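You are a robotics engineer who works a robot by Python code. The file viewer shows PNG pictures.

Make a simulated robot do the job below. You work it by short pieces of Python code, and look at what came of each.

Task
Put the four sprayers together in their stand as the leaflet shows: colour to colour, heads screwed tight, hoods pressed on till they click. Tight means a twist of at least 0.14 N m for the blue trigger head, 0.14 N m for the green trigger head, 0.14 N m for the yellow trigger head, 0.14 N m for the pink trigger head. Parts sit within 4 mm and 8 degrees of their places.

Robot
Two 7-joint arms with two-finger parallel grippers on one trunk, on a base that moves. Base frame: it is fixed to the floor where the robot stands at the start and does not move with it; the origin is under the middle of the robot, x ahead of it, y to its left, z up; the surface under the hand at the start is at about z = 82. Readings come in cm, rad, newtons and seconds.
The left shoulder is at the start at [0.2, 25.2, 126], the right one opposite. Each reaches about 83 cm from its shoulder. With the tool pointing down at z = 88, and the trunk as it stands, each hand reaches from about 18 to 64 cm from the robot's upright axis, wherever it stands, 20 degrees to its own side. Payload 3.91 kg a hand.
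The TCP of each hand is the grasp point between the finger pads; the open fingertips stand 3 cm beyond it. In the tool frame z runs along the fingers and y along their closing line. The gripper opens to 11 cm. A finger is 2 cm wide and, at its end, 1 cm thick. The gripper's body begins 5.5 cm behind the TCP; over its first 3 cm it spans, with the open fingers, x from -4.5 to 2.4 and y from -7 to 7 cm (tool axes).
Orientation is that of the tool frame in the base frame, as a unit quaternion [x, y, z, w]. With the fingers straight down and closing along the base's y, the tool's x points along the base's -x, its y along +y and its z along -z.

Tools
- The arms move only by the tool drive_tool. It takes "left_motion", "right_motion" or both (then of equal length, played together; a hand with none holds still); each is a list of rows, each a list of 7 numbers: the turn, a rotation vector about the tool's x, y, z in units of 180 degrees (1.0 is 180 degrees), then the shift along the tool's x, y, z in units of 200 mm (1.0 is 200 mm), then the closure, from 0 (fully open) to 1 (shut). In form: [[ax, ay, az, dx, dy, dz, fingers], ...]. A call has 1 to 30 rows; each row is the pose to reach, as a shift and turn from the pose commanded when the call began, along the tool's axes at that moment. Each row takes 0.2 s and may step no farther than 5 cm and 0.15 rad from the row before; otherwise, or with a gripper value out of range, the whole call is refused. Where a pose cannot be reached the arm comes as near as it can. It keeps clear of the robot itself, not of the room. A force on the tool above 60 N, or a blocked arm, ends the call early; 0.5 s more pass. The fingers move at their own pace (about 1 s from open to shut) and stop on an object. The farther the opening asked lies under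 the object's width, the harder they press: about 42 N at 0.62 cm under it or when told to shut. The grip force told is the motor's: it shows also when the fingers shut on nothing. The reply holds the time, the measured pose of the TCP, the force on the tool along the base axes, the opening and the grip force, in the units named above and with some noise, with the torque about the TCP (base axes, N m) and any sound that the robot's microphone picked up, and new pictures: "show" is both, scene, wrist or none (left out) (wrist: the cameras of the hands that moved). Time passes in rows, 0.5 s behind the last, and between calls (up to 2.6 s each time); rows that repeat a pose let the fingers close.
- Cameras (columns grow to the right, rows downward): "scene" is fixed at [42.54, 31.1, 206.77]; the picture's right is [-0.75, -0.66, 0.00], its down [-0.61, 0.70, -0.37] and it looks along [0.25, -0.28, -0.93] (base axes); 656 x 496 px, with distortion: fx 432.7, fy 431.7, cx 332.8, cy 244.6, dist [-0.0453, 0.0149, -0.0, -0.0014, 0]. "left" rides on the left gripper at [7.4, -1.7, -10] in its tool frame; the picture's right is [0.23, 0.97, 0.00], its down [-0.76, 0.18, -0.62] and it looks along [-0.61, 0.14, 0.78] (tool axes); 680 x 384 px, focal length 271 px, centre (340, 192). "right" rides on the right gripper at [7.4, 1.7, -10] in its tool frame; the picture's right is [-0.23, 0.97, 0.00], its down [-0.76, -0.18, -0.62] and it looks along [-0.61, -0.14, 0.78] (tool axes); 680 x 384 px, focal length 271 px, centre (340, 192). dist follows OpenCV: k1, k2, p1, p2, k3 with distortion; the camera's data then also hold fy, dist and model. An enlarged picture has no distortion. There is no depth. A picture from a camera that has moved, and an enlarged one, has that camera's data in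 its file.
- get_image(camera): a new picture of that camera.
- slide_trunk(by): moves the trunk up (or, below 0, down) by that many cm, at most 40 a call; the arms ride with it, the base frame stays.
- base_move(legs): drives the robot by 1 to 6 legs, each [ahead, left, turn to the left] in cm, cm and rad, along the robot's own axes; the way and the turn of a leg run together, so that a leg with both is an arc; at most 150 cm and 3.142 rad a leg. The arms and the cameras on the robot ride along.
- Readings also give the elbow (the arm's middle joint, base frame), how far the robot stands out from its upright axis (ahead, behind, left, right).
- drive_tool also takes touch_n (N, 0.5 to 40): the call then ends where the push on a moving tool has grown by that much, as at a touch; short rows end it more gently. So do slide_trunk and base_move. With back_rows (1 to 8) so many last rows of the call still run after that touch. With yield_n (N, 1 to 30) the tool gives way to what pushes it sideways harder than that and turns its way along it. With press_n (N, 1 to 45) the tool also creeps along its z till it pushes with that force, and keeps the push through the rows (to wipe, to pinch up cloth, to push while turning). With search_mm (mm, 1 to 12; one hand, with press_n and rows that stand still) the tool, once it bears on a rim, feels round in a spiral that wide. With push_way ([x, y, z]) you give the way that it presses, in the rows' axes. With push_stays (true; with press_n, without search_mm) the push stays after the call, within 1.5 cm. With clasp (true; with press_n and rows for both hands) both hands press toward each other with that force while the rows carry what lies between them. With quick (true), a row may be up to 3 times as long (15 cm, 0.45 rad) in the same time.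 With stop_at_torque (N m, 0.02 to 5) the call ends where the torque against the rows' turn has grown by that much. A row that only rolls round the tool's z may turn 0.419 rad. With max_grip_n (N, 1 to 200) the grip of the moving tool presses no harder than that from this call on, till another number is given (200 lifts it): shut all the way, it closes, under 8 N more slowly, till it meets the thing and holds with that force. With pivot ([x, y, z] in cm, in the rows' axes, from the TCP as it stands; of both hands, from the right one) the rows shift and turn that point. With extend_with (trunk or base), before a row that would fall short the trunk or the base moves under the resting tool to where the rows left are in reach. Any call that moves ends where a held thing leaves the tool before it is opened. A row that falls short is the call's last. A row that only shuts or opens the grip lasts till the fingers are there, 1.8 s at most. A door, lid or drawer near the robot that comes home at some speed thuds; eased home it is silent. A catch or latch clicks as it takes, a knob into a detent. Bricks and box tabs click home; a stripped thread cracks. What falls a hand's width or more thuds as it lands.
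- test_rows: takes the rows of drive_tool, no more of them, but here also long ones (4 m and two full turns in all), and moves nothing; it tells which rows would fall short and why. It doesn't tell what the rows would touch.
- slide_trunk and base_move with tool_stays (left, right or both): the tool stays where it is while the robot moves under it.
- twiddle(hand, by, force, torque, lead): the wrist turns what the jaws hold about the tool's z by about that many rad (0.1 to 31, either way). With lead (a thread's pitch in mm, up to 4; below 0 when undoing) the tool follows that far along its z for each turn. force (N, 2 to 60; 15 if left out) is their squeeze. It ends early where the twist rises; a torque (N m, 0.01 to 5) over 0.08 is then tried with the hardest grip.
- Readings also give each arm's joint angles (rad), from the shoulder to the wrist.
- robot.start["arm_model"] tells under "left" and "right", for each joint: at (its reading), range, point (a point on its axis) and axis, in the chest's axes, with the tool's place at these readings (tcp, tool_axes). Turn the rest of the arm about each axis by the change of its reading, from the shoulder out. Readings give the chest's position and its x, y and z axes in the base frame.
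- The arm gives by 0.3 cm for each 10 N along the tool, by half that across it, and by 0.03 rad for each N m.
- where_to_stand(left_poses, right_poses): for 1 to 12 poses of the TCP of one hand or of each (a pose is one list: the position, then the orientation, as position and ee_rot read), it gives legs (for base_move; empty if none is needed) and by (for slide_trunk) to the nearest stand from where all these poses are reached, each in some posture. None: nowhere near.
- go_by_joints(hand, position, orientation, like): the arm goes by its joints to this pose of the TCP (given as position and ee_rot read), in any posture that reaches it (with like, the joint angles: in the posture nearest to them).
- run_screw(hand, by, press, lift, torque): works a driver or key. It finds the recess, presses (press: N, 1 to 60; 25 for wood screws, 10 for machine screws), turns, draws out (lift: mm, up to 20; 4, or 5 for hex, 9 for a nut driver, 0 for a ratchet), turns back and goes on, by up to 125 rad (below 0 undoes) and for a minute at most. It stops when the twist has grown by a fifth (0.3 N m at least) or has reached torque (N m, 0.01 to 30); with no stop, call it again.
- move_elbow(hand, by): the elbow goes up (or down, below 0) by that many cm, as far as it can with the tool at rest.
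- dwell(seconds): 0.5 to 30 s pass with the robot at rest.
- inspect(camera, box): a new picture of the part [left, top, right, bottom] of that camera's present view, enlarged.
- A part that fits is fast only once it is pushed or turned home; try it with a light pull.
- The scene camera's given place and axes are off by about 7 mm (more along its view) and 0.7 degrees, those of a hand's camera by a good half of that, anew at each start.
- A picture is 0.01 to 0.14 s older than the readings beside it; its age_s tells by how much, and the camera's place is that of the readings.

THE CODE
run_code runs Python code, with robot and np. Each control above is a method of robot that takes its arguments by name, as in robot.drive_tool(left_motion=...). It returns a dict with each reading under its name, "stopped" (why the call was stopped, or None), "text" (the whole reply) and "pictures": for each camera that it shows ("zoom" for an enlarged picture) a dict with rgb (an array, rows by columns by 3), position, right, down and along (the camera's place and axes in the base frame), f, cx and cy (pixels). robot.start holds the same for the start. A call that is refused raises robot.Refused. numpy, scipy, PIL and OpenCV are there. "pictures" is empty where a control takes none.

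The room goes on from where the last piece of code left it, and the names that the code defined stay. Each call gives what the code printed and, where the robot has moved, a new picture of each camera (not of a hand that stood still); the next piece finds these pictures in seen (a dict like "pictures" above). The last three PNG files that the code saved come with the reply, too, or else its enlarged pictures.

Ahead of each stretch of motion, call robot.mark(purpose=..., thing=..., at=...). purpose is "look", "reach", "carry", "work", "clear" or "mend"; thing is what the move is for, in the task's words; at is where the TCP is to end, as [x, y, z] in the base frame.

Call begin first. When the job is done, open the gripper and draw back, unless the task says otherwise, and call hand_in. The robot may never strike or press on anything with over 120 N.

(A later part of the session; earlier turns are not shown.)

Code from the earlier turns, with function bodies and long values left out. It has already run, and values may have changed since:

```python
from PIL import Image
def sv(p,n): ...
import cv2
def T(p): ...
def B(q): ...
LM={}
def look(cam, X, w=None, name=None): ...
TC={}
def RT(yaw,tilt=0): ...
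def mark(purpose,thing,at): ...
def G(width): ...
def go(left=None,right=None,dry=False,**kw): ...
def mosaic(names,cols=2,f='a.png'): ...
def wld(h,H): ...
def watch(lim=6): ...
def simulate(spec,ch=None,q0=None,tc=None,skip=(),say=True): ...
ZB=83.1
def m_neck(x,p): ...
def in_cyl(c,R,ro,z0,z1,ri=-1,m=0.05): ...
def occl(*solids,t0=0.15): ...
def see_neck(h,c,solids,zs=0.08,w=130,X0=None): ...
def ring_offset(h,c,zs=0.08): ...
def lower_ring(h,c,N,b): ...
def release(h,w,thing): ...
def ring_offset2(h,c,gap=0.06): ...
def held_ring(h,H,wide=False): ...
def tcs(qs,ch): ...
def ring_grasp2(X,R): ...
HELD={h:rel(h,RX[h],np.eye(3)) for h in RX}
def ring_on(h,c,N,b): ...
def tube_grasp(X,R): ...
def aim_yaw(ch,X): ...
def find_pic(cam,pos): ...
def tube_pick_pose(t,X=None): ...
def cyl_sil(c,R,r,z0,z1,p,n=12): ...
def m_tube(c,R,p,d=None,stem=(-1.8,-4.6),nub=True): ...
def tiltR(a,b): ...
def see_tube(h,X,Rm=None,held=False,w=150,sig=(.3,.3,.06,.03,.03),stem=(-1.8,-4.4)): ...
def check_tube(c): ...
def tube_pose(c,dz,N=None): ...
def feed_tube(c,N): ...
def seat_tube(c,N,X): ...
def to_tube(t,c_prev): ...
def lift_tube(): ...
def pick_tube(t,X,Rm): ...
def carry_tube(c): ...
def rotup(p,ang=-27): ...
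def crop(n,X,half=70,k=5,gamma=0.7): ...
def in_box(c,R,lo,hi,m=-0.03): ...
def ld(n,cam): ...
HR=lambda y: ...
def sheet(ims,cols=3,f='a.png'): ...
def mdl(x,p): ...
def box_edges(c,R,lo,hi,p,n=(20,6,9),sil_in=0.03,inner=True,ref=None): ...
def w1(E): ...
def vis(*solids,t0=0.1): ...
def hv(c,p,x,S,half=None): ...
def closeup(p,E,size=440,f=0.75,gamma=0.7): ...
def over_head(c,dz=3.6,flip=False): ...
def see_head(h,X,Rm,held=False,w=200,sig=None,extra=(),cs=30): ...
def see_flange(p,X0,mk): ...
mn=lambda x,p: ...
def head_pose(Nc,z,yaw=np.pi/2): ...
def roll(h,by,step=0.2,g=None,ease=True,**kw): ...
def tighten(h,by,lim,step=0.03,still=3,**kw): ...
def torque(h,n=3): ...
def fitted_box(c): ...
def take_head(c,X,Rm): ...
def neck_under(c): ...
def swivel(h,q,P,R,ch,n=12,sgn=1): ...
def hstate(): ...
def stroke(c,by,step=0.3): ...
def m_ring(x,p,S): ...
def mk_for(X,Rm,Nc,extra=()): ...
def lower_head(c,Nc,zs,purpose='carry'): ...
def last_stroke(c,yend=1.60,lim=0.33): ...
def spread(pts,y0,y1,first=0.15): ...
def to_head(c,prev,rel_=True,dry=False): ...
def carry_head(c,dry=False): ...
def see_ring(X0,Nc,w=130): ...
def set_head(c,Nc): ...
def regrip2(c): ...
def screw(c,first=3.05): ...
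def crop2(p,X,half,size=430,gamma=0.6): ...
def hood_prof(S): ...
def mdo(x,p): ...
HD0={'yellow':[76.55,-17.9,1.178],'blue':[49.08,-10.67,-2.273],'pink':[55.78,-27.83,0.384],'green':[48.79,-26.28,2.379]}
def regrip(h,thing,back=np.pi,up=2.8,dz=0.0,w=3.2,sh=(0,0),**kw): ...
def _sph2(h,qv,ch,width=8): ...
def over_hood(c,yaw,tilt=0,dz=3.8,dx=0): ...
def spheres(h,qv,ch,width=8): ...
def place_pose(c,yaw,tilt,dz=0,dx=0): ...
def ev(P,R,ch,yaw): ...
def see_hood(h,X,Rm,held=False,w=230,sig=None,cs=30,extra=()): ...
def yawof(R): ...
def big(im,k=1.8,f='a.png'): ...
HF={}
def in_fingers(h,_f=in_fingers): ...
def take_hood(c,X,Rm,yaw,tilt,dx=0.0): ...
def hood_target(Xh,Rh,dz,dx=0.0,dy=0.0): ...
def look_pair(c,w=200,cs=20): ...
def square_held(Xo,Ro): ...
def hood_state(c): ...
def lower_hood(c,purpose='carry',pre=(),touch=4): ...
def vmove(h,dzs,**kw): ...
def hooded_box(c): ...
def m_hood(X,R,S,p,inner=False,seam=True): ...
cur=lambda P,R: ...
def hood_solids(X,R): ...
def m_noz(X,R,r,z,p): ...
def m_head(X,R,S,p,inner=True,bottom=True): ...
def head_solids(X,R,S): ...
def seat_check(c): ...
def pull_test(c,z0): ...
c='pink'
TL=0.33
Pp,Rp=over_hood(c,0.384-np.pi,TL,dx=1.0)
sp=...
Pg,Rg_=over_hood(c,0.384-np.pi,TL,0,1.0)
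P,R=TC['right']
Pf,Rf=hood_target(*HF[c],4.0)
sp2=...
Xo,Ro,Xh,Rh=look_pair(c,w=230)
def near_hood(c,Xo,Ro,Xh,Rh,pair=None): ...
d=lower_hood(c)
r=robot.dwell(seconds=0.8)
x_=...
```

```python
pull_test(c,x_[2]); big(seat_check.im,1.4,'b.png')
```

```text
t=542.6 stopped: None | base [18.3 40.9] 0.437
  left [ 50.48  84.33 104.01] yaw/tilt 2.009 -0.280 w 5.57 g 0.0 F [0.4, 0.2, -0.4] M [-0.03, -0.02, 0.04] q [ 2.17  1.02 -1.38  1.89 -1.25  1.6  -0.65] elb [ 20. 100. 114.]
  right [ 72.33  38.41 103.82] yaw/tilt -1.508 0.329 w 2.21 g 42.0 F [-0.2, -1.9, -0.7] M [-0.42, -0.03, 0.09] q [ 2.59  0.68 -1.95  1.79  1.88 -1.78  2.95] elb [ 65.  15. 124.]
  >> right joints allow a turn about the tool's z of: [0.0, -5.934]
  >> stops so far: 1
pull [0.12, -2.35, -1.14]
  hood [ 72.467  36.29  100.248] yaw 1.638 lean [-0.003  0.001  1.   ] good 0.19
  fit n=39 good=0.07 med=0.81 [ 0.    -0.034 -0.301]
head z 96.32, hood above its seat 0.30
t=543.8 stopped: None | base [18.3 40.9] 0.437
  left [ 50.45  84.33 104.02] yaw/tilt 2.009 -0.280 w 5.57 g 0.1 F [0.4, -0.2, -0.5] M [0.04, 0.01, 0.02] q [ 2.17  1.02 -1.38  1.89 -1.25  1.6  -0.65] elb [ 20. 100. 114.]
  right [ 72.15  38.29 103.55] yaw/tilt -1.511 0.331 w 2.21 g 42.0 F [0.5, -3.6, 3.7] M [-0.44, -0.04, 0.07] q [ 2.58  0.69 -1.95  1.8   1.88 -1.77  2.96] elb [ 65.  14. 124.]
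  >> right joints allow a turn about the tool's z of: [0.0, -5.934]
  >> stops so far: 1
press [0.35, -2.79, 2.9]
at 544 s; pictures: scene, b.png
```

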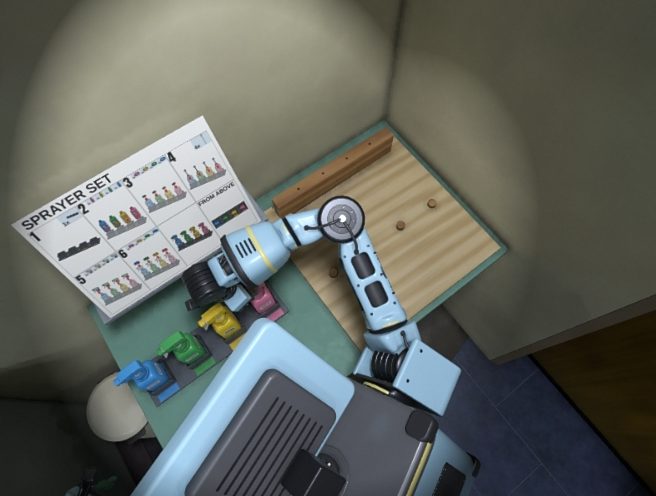

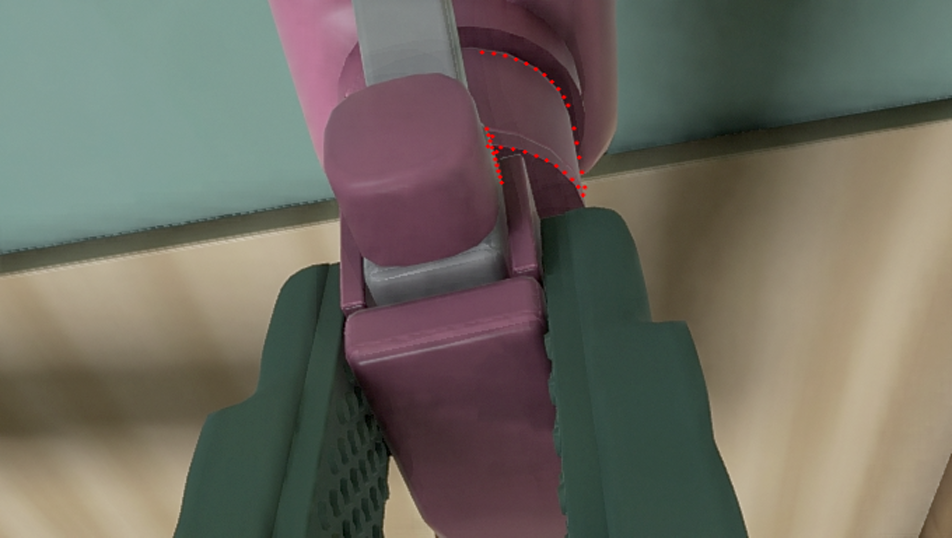

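```python
hooded_box('pink'); release('right',5.0,'pink hood'); P,R=TC['right']
Pe=B([60,16,101]); sp=dict(wps=[(P+[0,0,4.6],RT(-1.42,0.25)),(B([66,27,107]),RT(-1.25,0.0)),(Pe,RT(-1.1,-0.1))],v=3.2,blend=1.8,g=G(8),g_at=0.55)
simulate({'right':sp},skip=('pink_n',)); mark('clear','sprayers',Pe); go(right=sp); watch()
sv(look('scene',B([72.4,54,95]),190),'a.png')
ims=[look('scene',B([72.4,T(LM['N1'+c_])[1]+0.5,94.5]),76) for c_ in ['blue','green','yellow','pink']]; mosaic(ims,2,'b.png')
```

```text
t=545.0 stopped: None | base [18.3 40.9] 0.437
  left [ 50.47  84.34 104.01] yaw/tilt 2.009 -0.280 w 5.57 g 0.0 F [-0.7, -0.6, -0.7] M [-0.01, 0.01, 0.02] q [ 2.17  1.02 -1.38  1.89 -1.25  1.6  -0.65] elb [ 20. 100. 114.]
  right [ 72.19  38.34 103.59] yaw/tilt -1.508 0.335 w 5.0 g 0.1 F [0.1, 0.5, 0.3] M [-0.03, -0.03, -0.01] q [ 2.58  0.68 -1.95  1.8   1.88 -1.78  2.96] elb [ 65.  14. 124.]
  >> right joints allow a turn about the tool's z of: [0.0, -5.934]
  >> stops so far: 1
OK  rows 12 arm-arm (32.3, 0) ik 0.0 joint (0.08, 'r4') | arm {'right': (4.6, 'leaflet0:15', 0)} | fingers {'right': (5.6, 'yellow_n:4', 0)} {'right': [2.74, 1.8, -1.82, 2.44, 1.88, -1.88, 2.26]}
t=547.9 stopped: None | base [18.3 40.9] 0.437
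  left [ 50.47  84.35 104.03] yaw/tilt 2.010 -0.280 w 5.57 g 0.1 F [-0.6, 0.8, 0.1] M [-0.02, -0.01, 0.01] q [ 2.17  1.02 -1.38  1.89 -1.25  1.6  -0.65] elb [ 20. 100. 114.]
  right [ 60.11  16.05 100.46] yaw/tilt -1.103 -0.117 w 7.99 g 0.1 F [0.4, -0.1, 0.0] M [-0.03, -0.01, 0.02] q [ 2.56  1.8  -1.68  2.43  1.88 -1.82  2.24] elb [ 46. -11. 109.]
  >> right joints allow a turn about the tool's z of: [0.698, -5.236]
  >> stops so far: 1
at 548 s; pictures: scene, right, a.png, b.png
```

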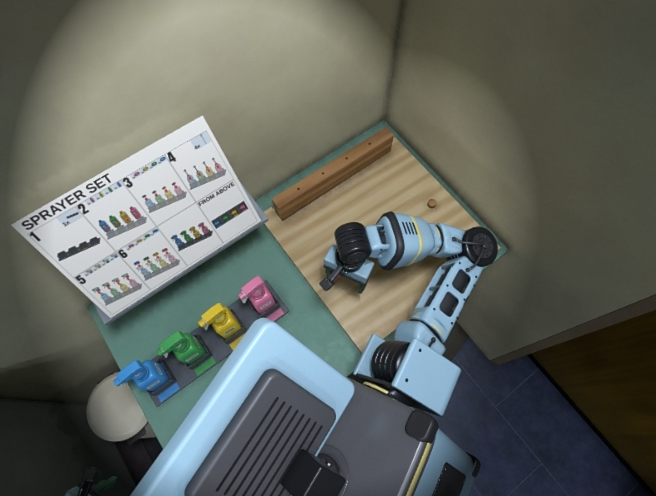

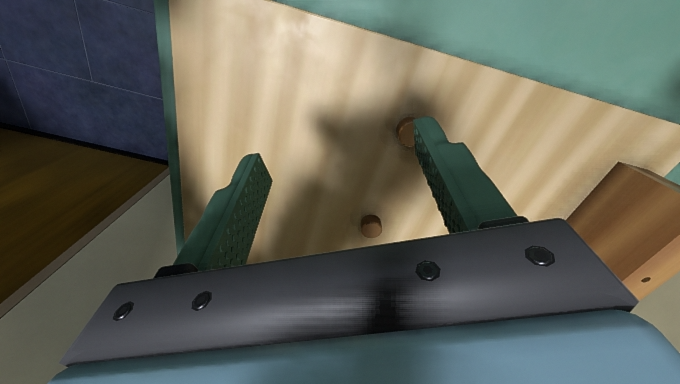

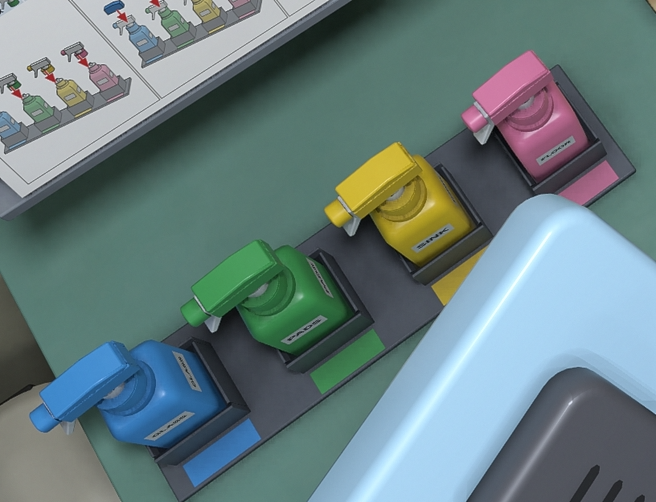

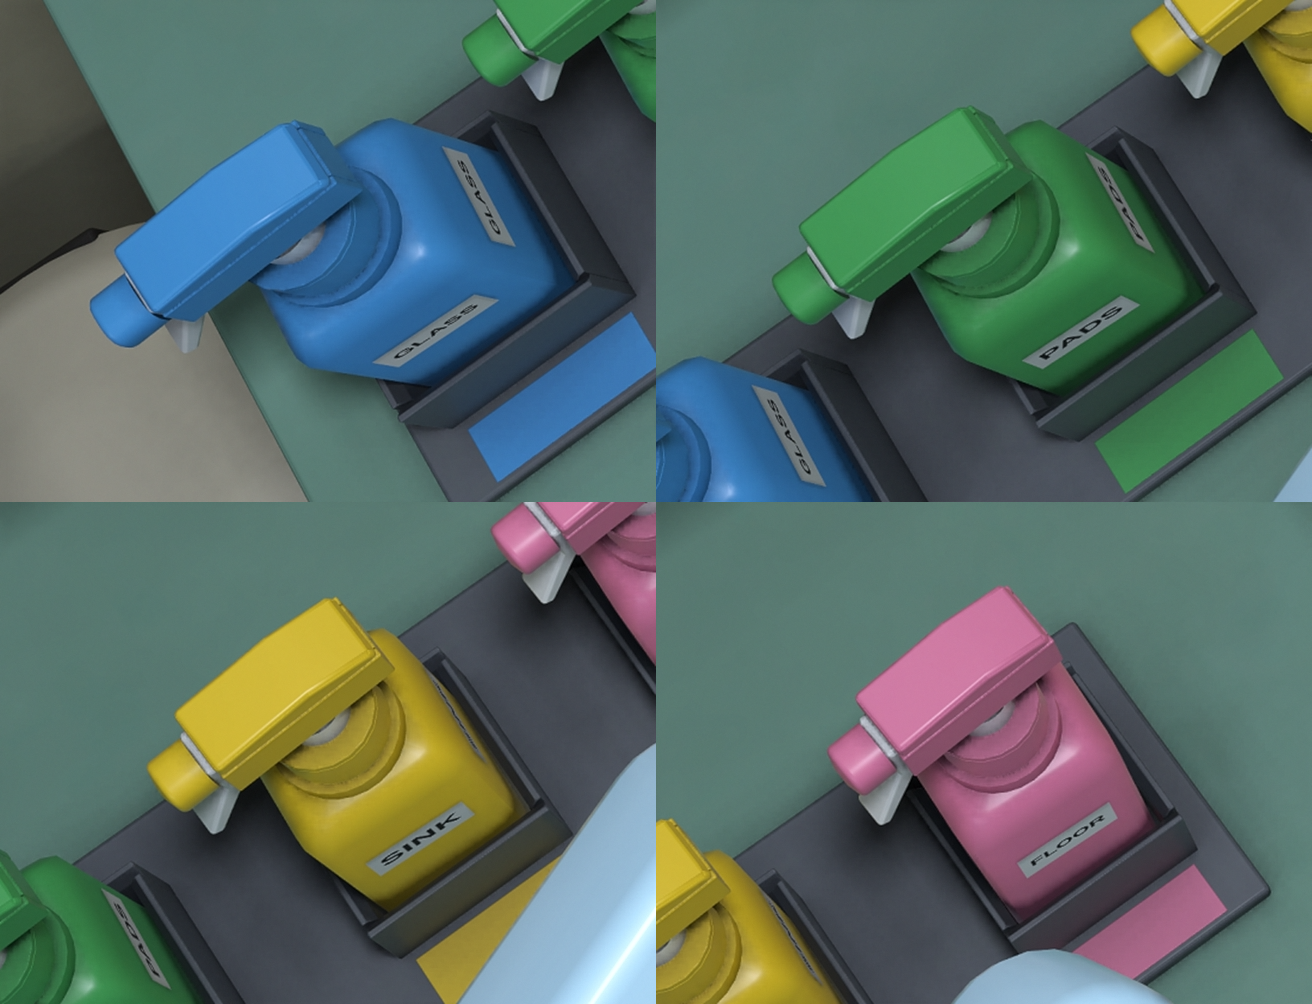

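```python
for c_ in ['blue','green','yellow','pink']:
    n=LM['N1'+c_]; Xo,Ro=see_hood('scene',np.array([n[0],n[1],96.2])+HR(1.625)@[0.245,0,3.8],HR(1.625),w=60,sig=[.3,.3,.01,.003,.003,.05],cs=15)
    print(c_,'axis under hood',T(Xo-Ro[:,0]*0.245)[:2].round(2),'neck at first',T(n)[:2].round(2),'yaw off the stand %.1f deg'%np.degrees(yawof(Ro)-np.pi/2))
s0=robot.start['pictures']['scene']['rgb']; s1=robot.get_image(camera='scene')['pictures']['scene']['rgb']
Image.fromarray(np.hstack([s0,s1])).save('a.png')
Image.fromarray(cv2.resize(np.clip(np.abs(s1.astype(int)-s0)*2,0,255).astype(np.uint8),None,fx=1.6,fy=1.6)).save('b.png')
```

```text
hood [ 72.487  71.065 100.   ] yaw 1.630 lean [ 0. -0.  1.] good 0.35
blue axis under hood [72.5  70.82] neck at first [72.41 70.85] yaw off the stand 3.4 deg
  hood [ 72.48   59.457 100.   ] yaw 1.618 lean [ 0. -0.  1.] good 0.37
green axis under hood [72.49 59.21] neck at first [72.42 59.37] yaw off the stand 2.7 deg
  hood [ 72.477  47.844 100.   ] yaw 1.631 lean [-0.  0.  1.] good 0.31
yellow axis under hood [72.49 47.6 ] neck at first [72.43 47.74] yaw off the stand 3.5 deg
  hood [ 72.419  36.283 100.   ] yaw 1.643 lean [-0.  0.  1.] good 0.38
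pink axis under hood [72.44 36.04] neck at first [72.4  36.33] yaw off the stand 4.1 deg
at 548 s; pictures: a.png, b.png
```

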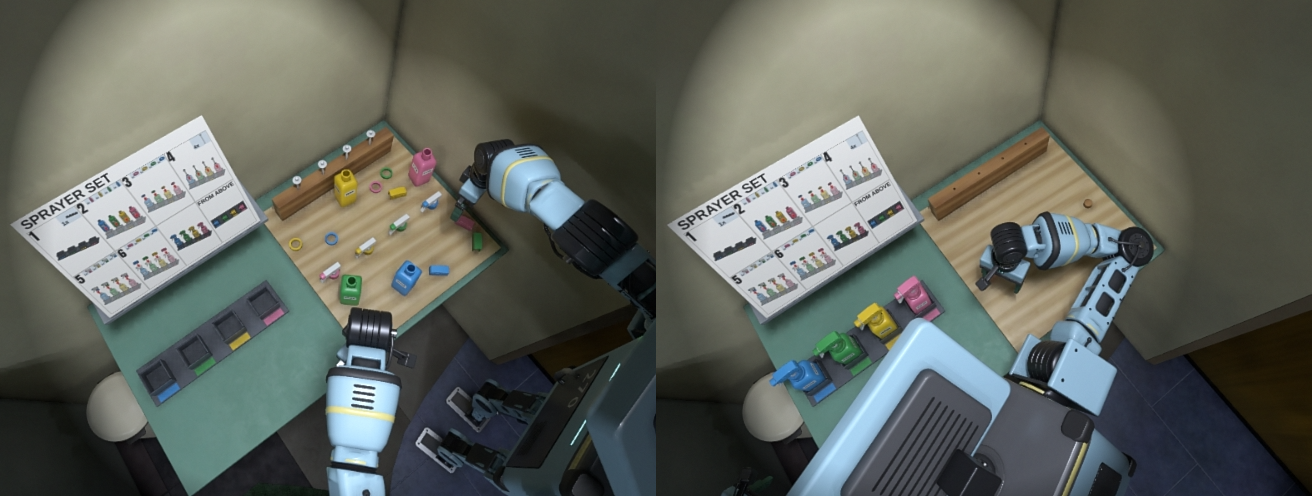

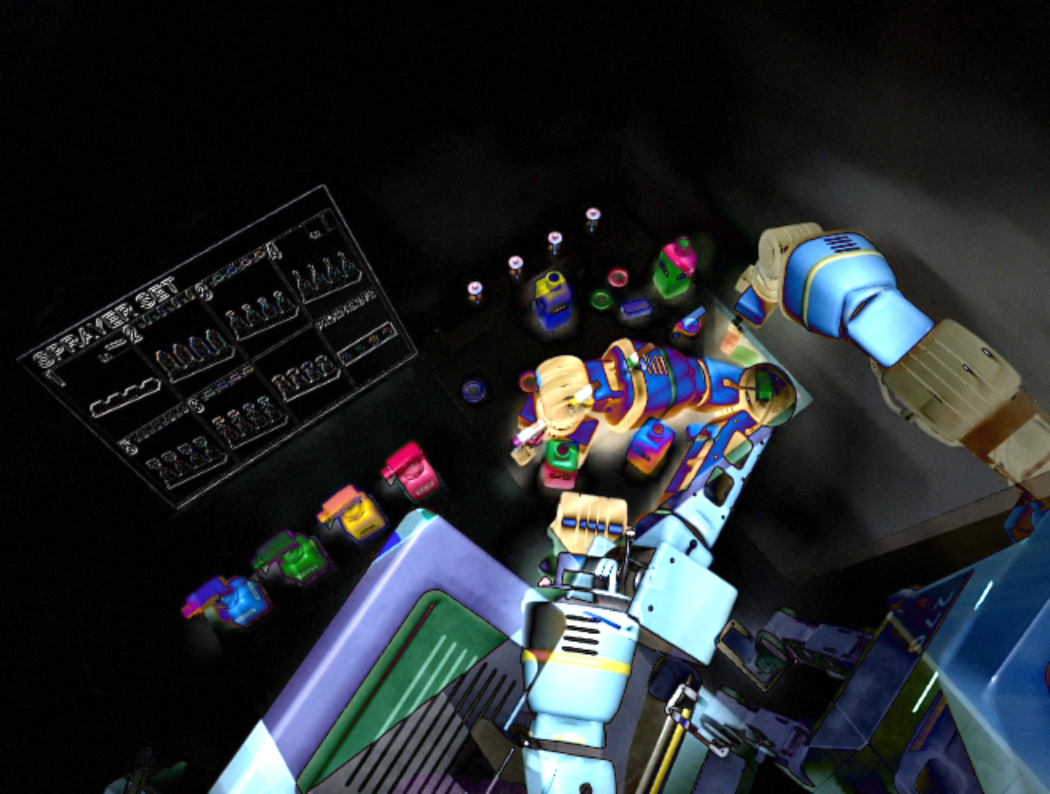

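Request:
hand_in()

```text
Handed in.
```

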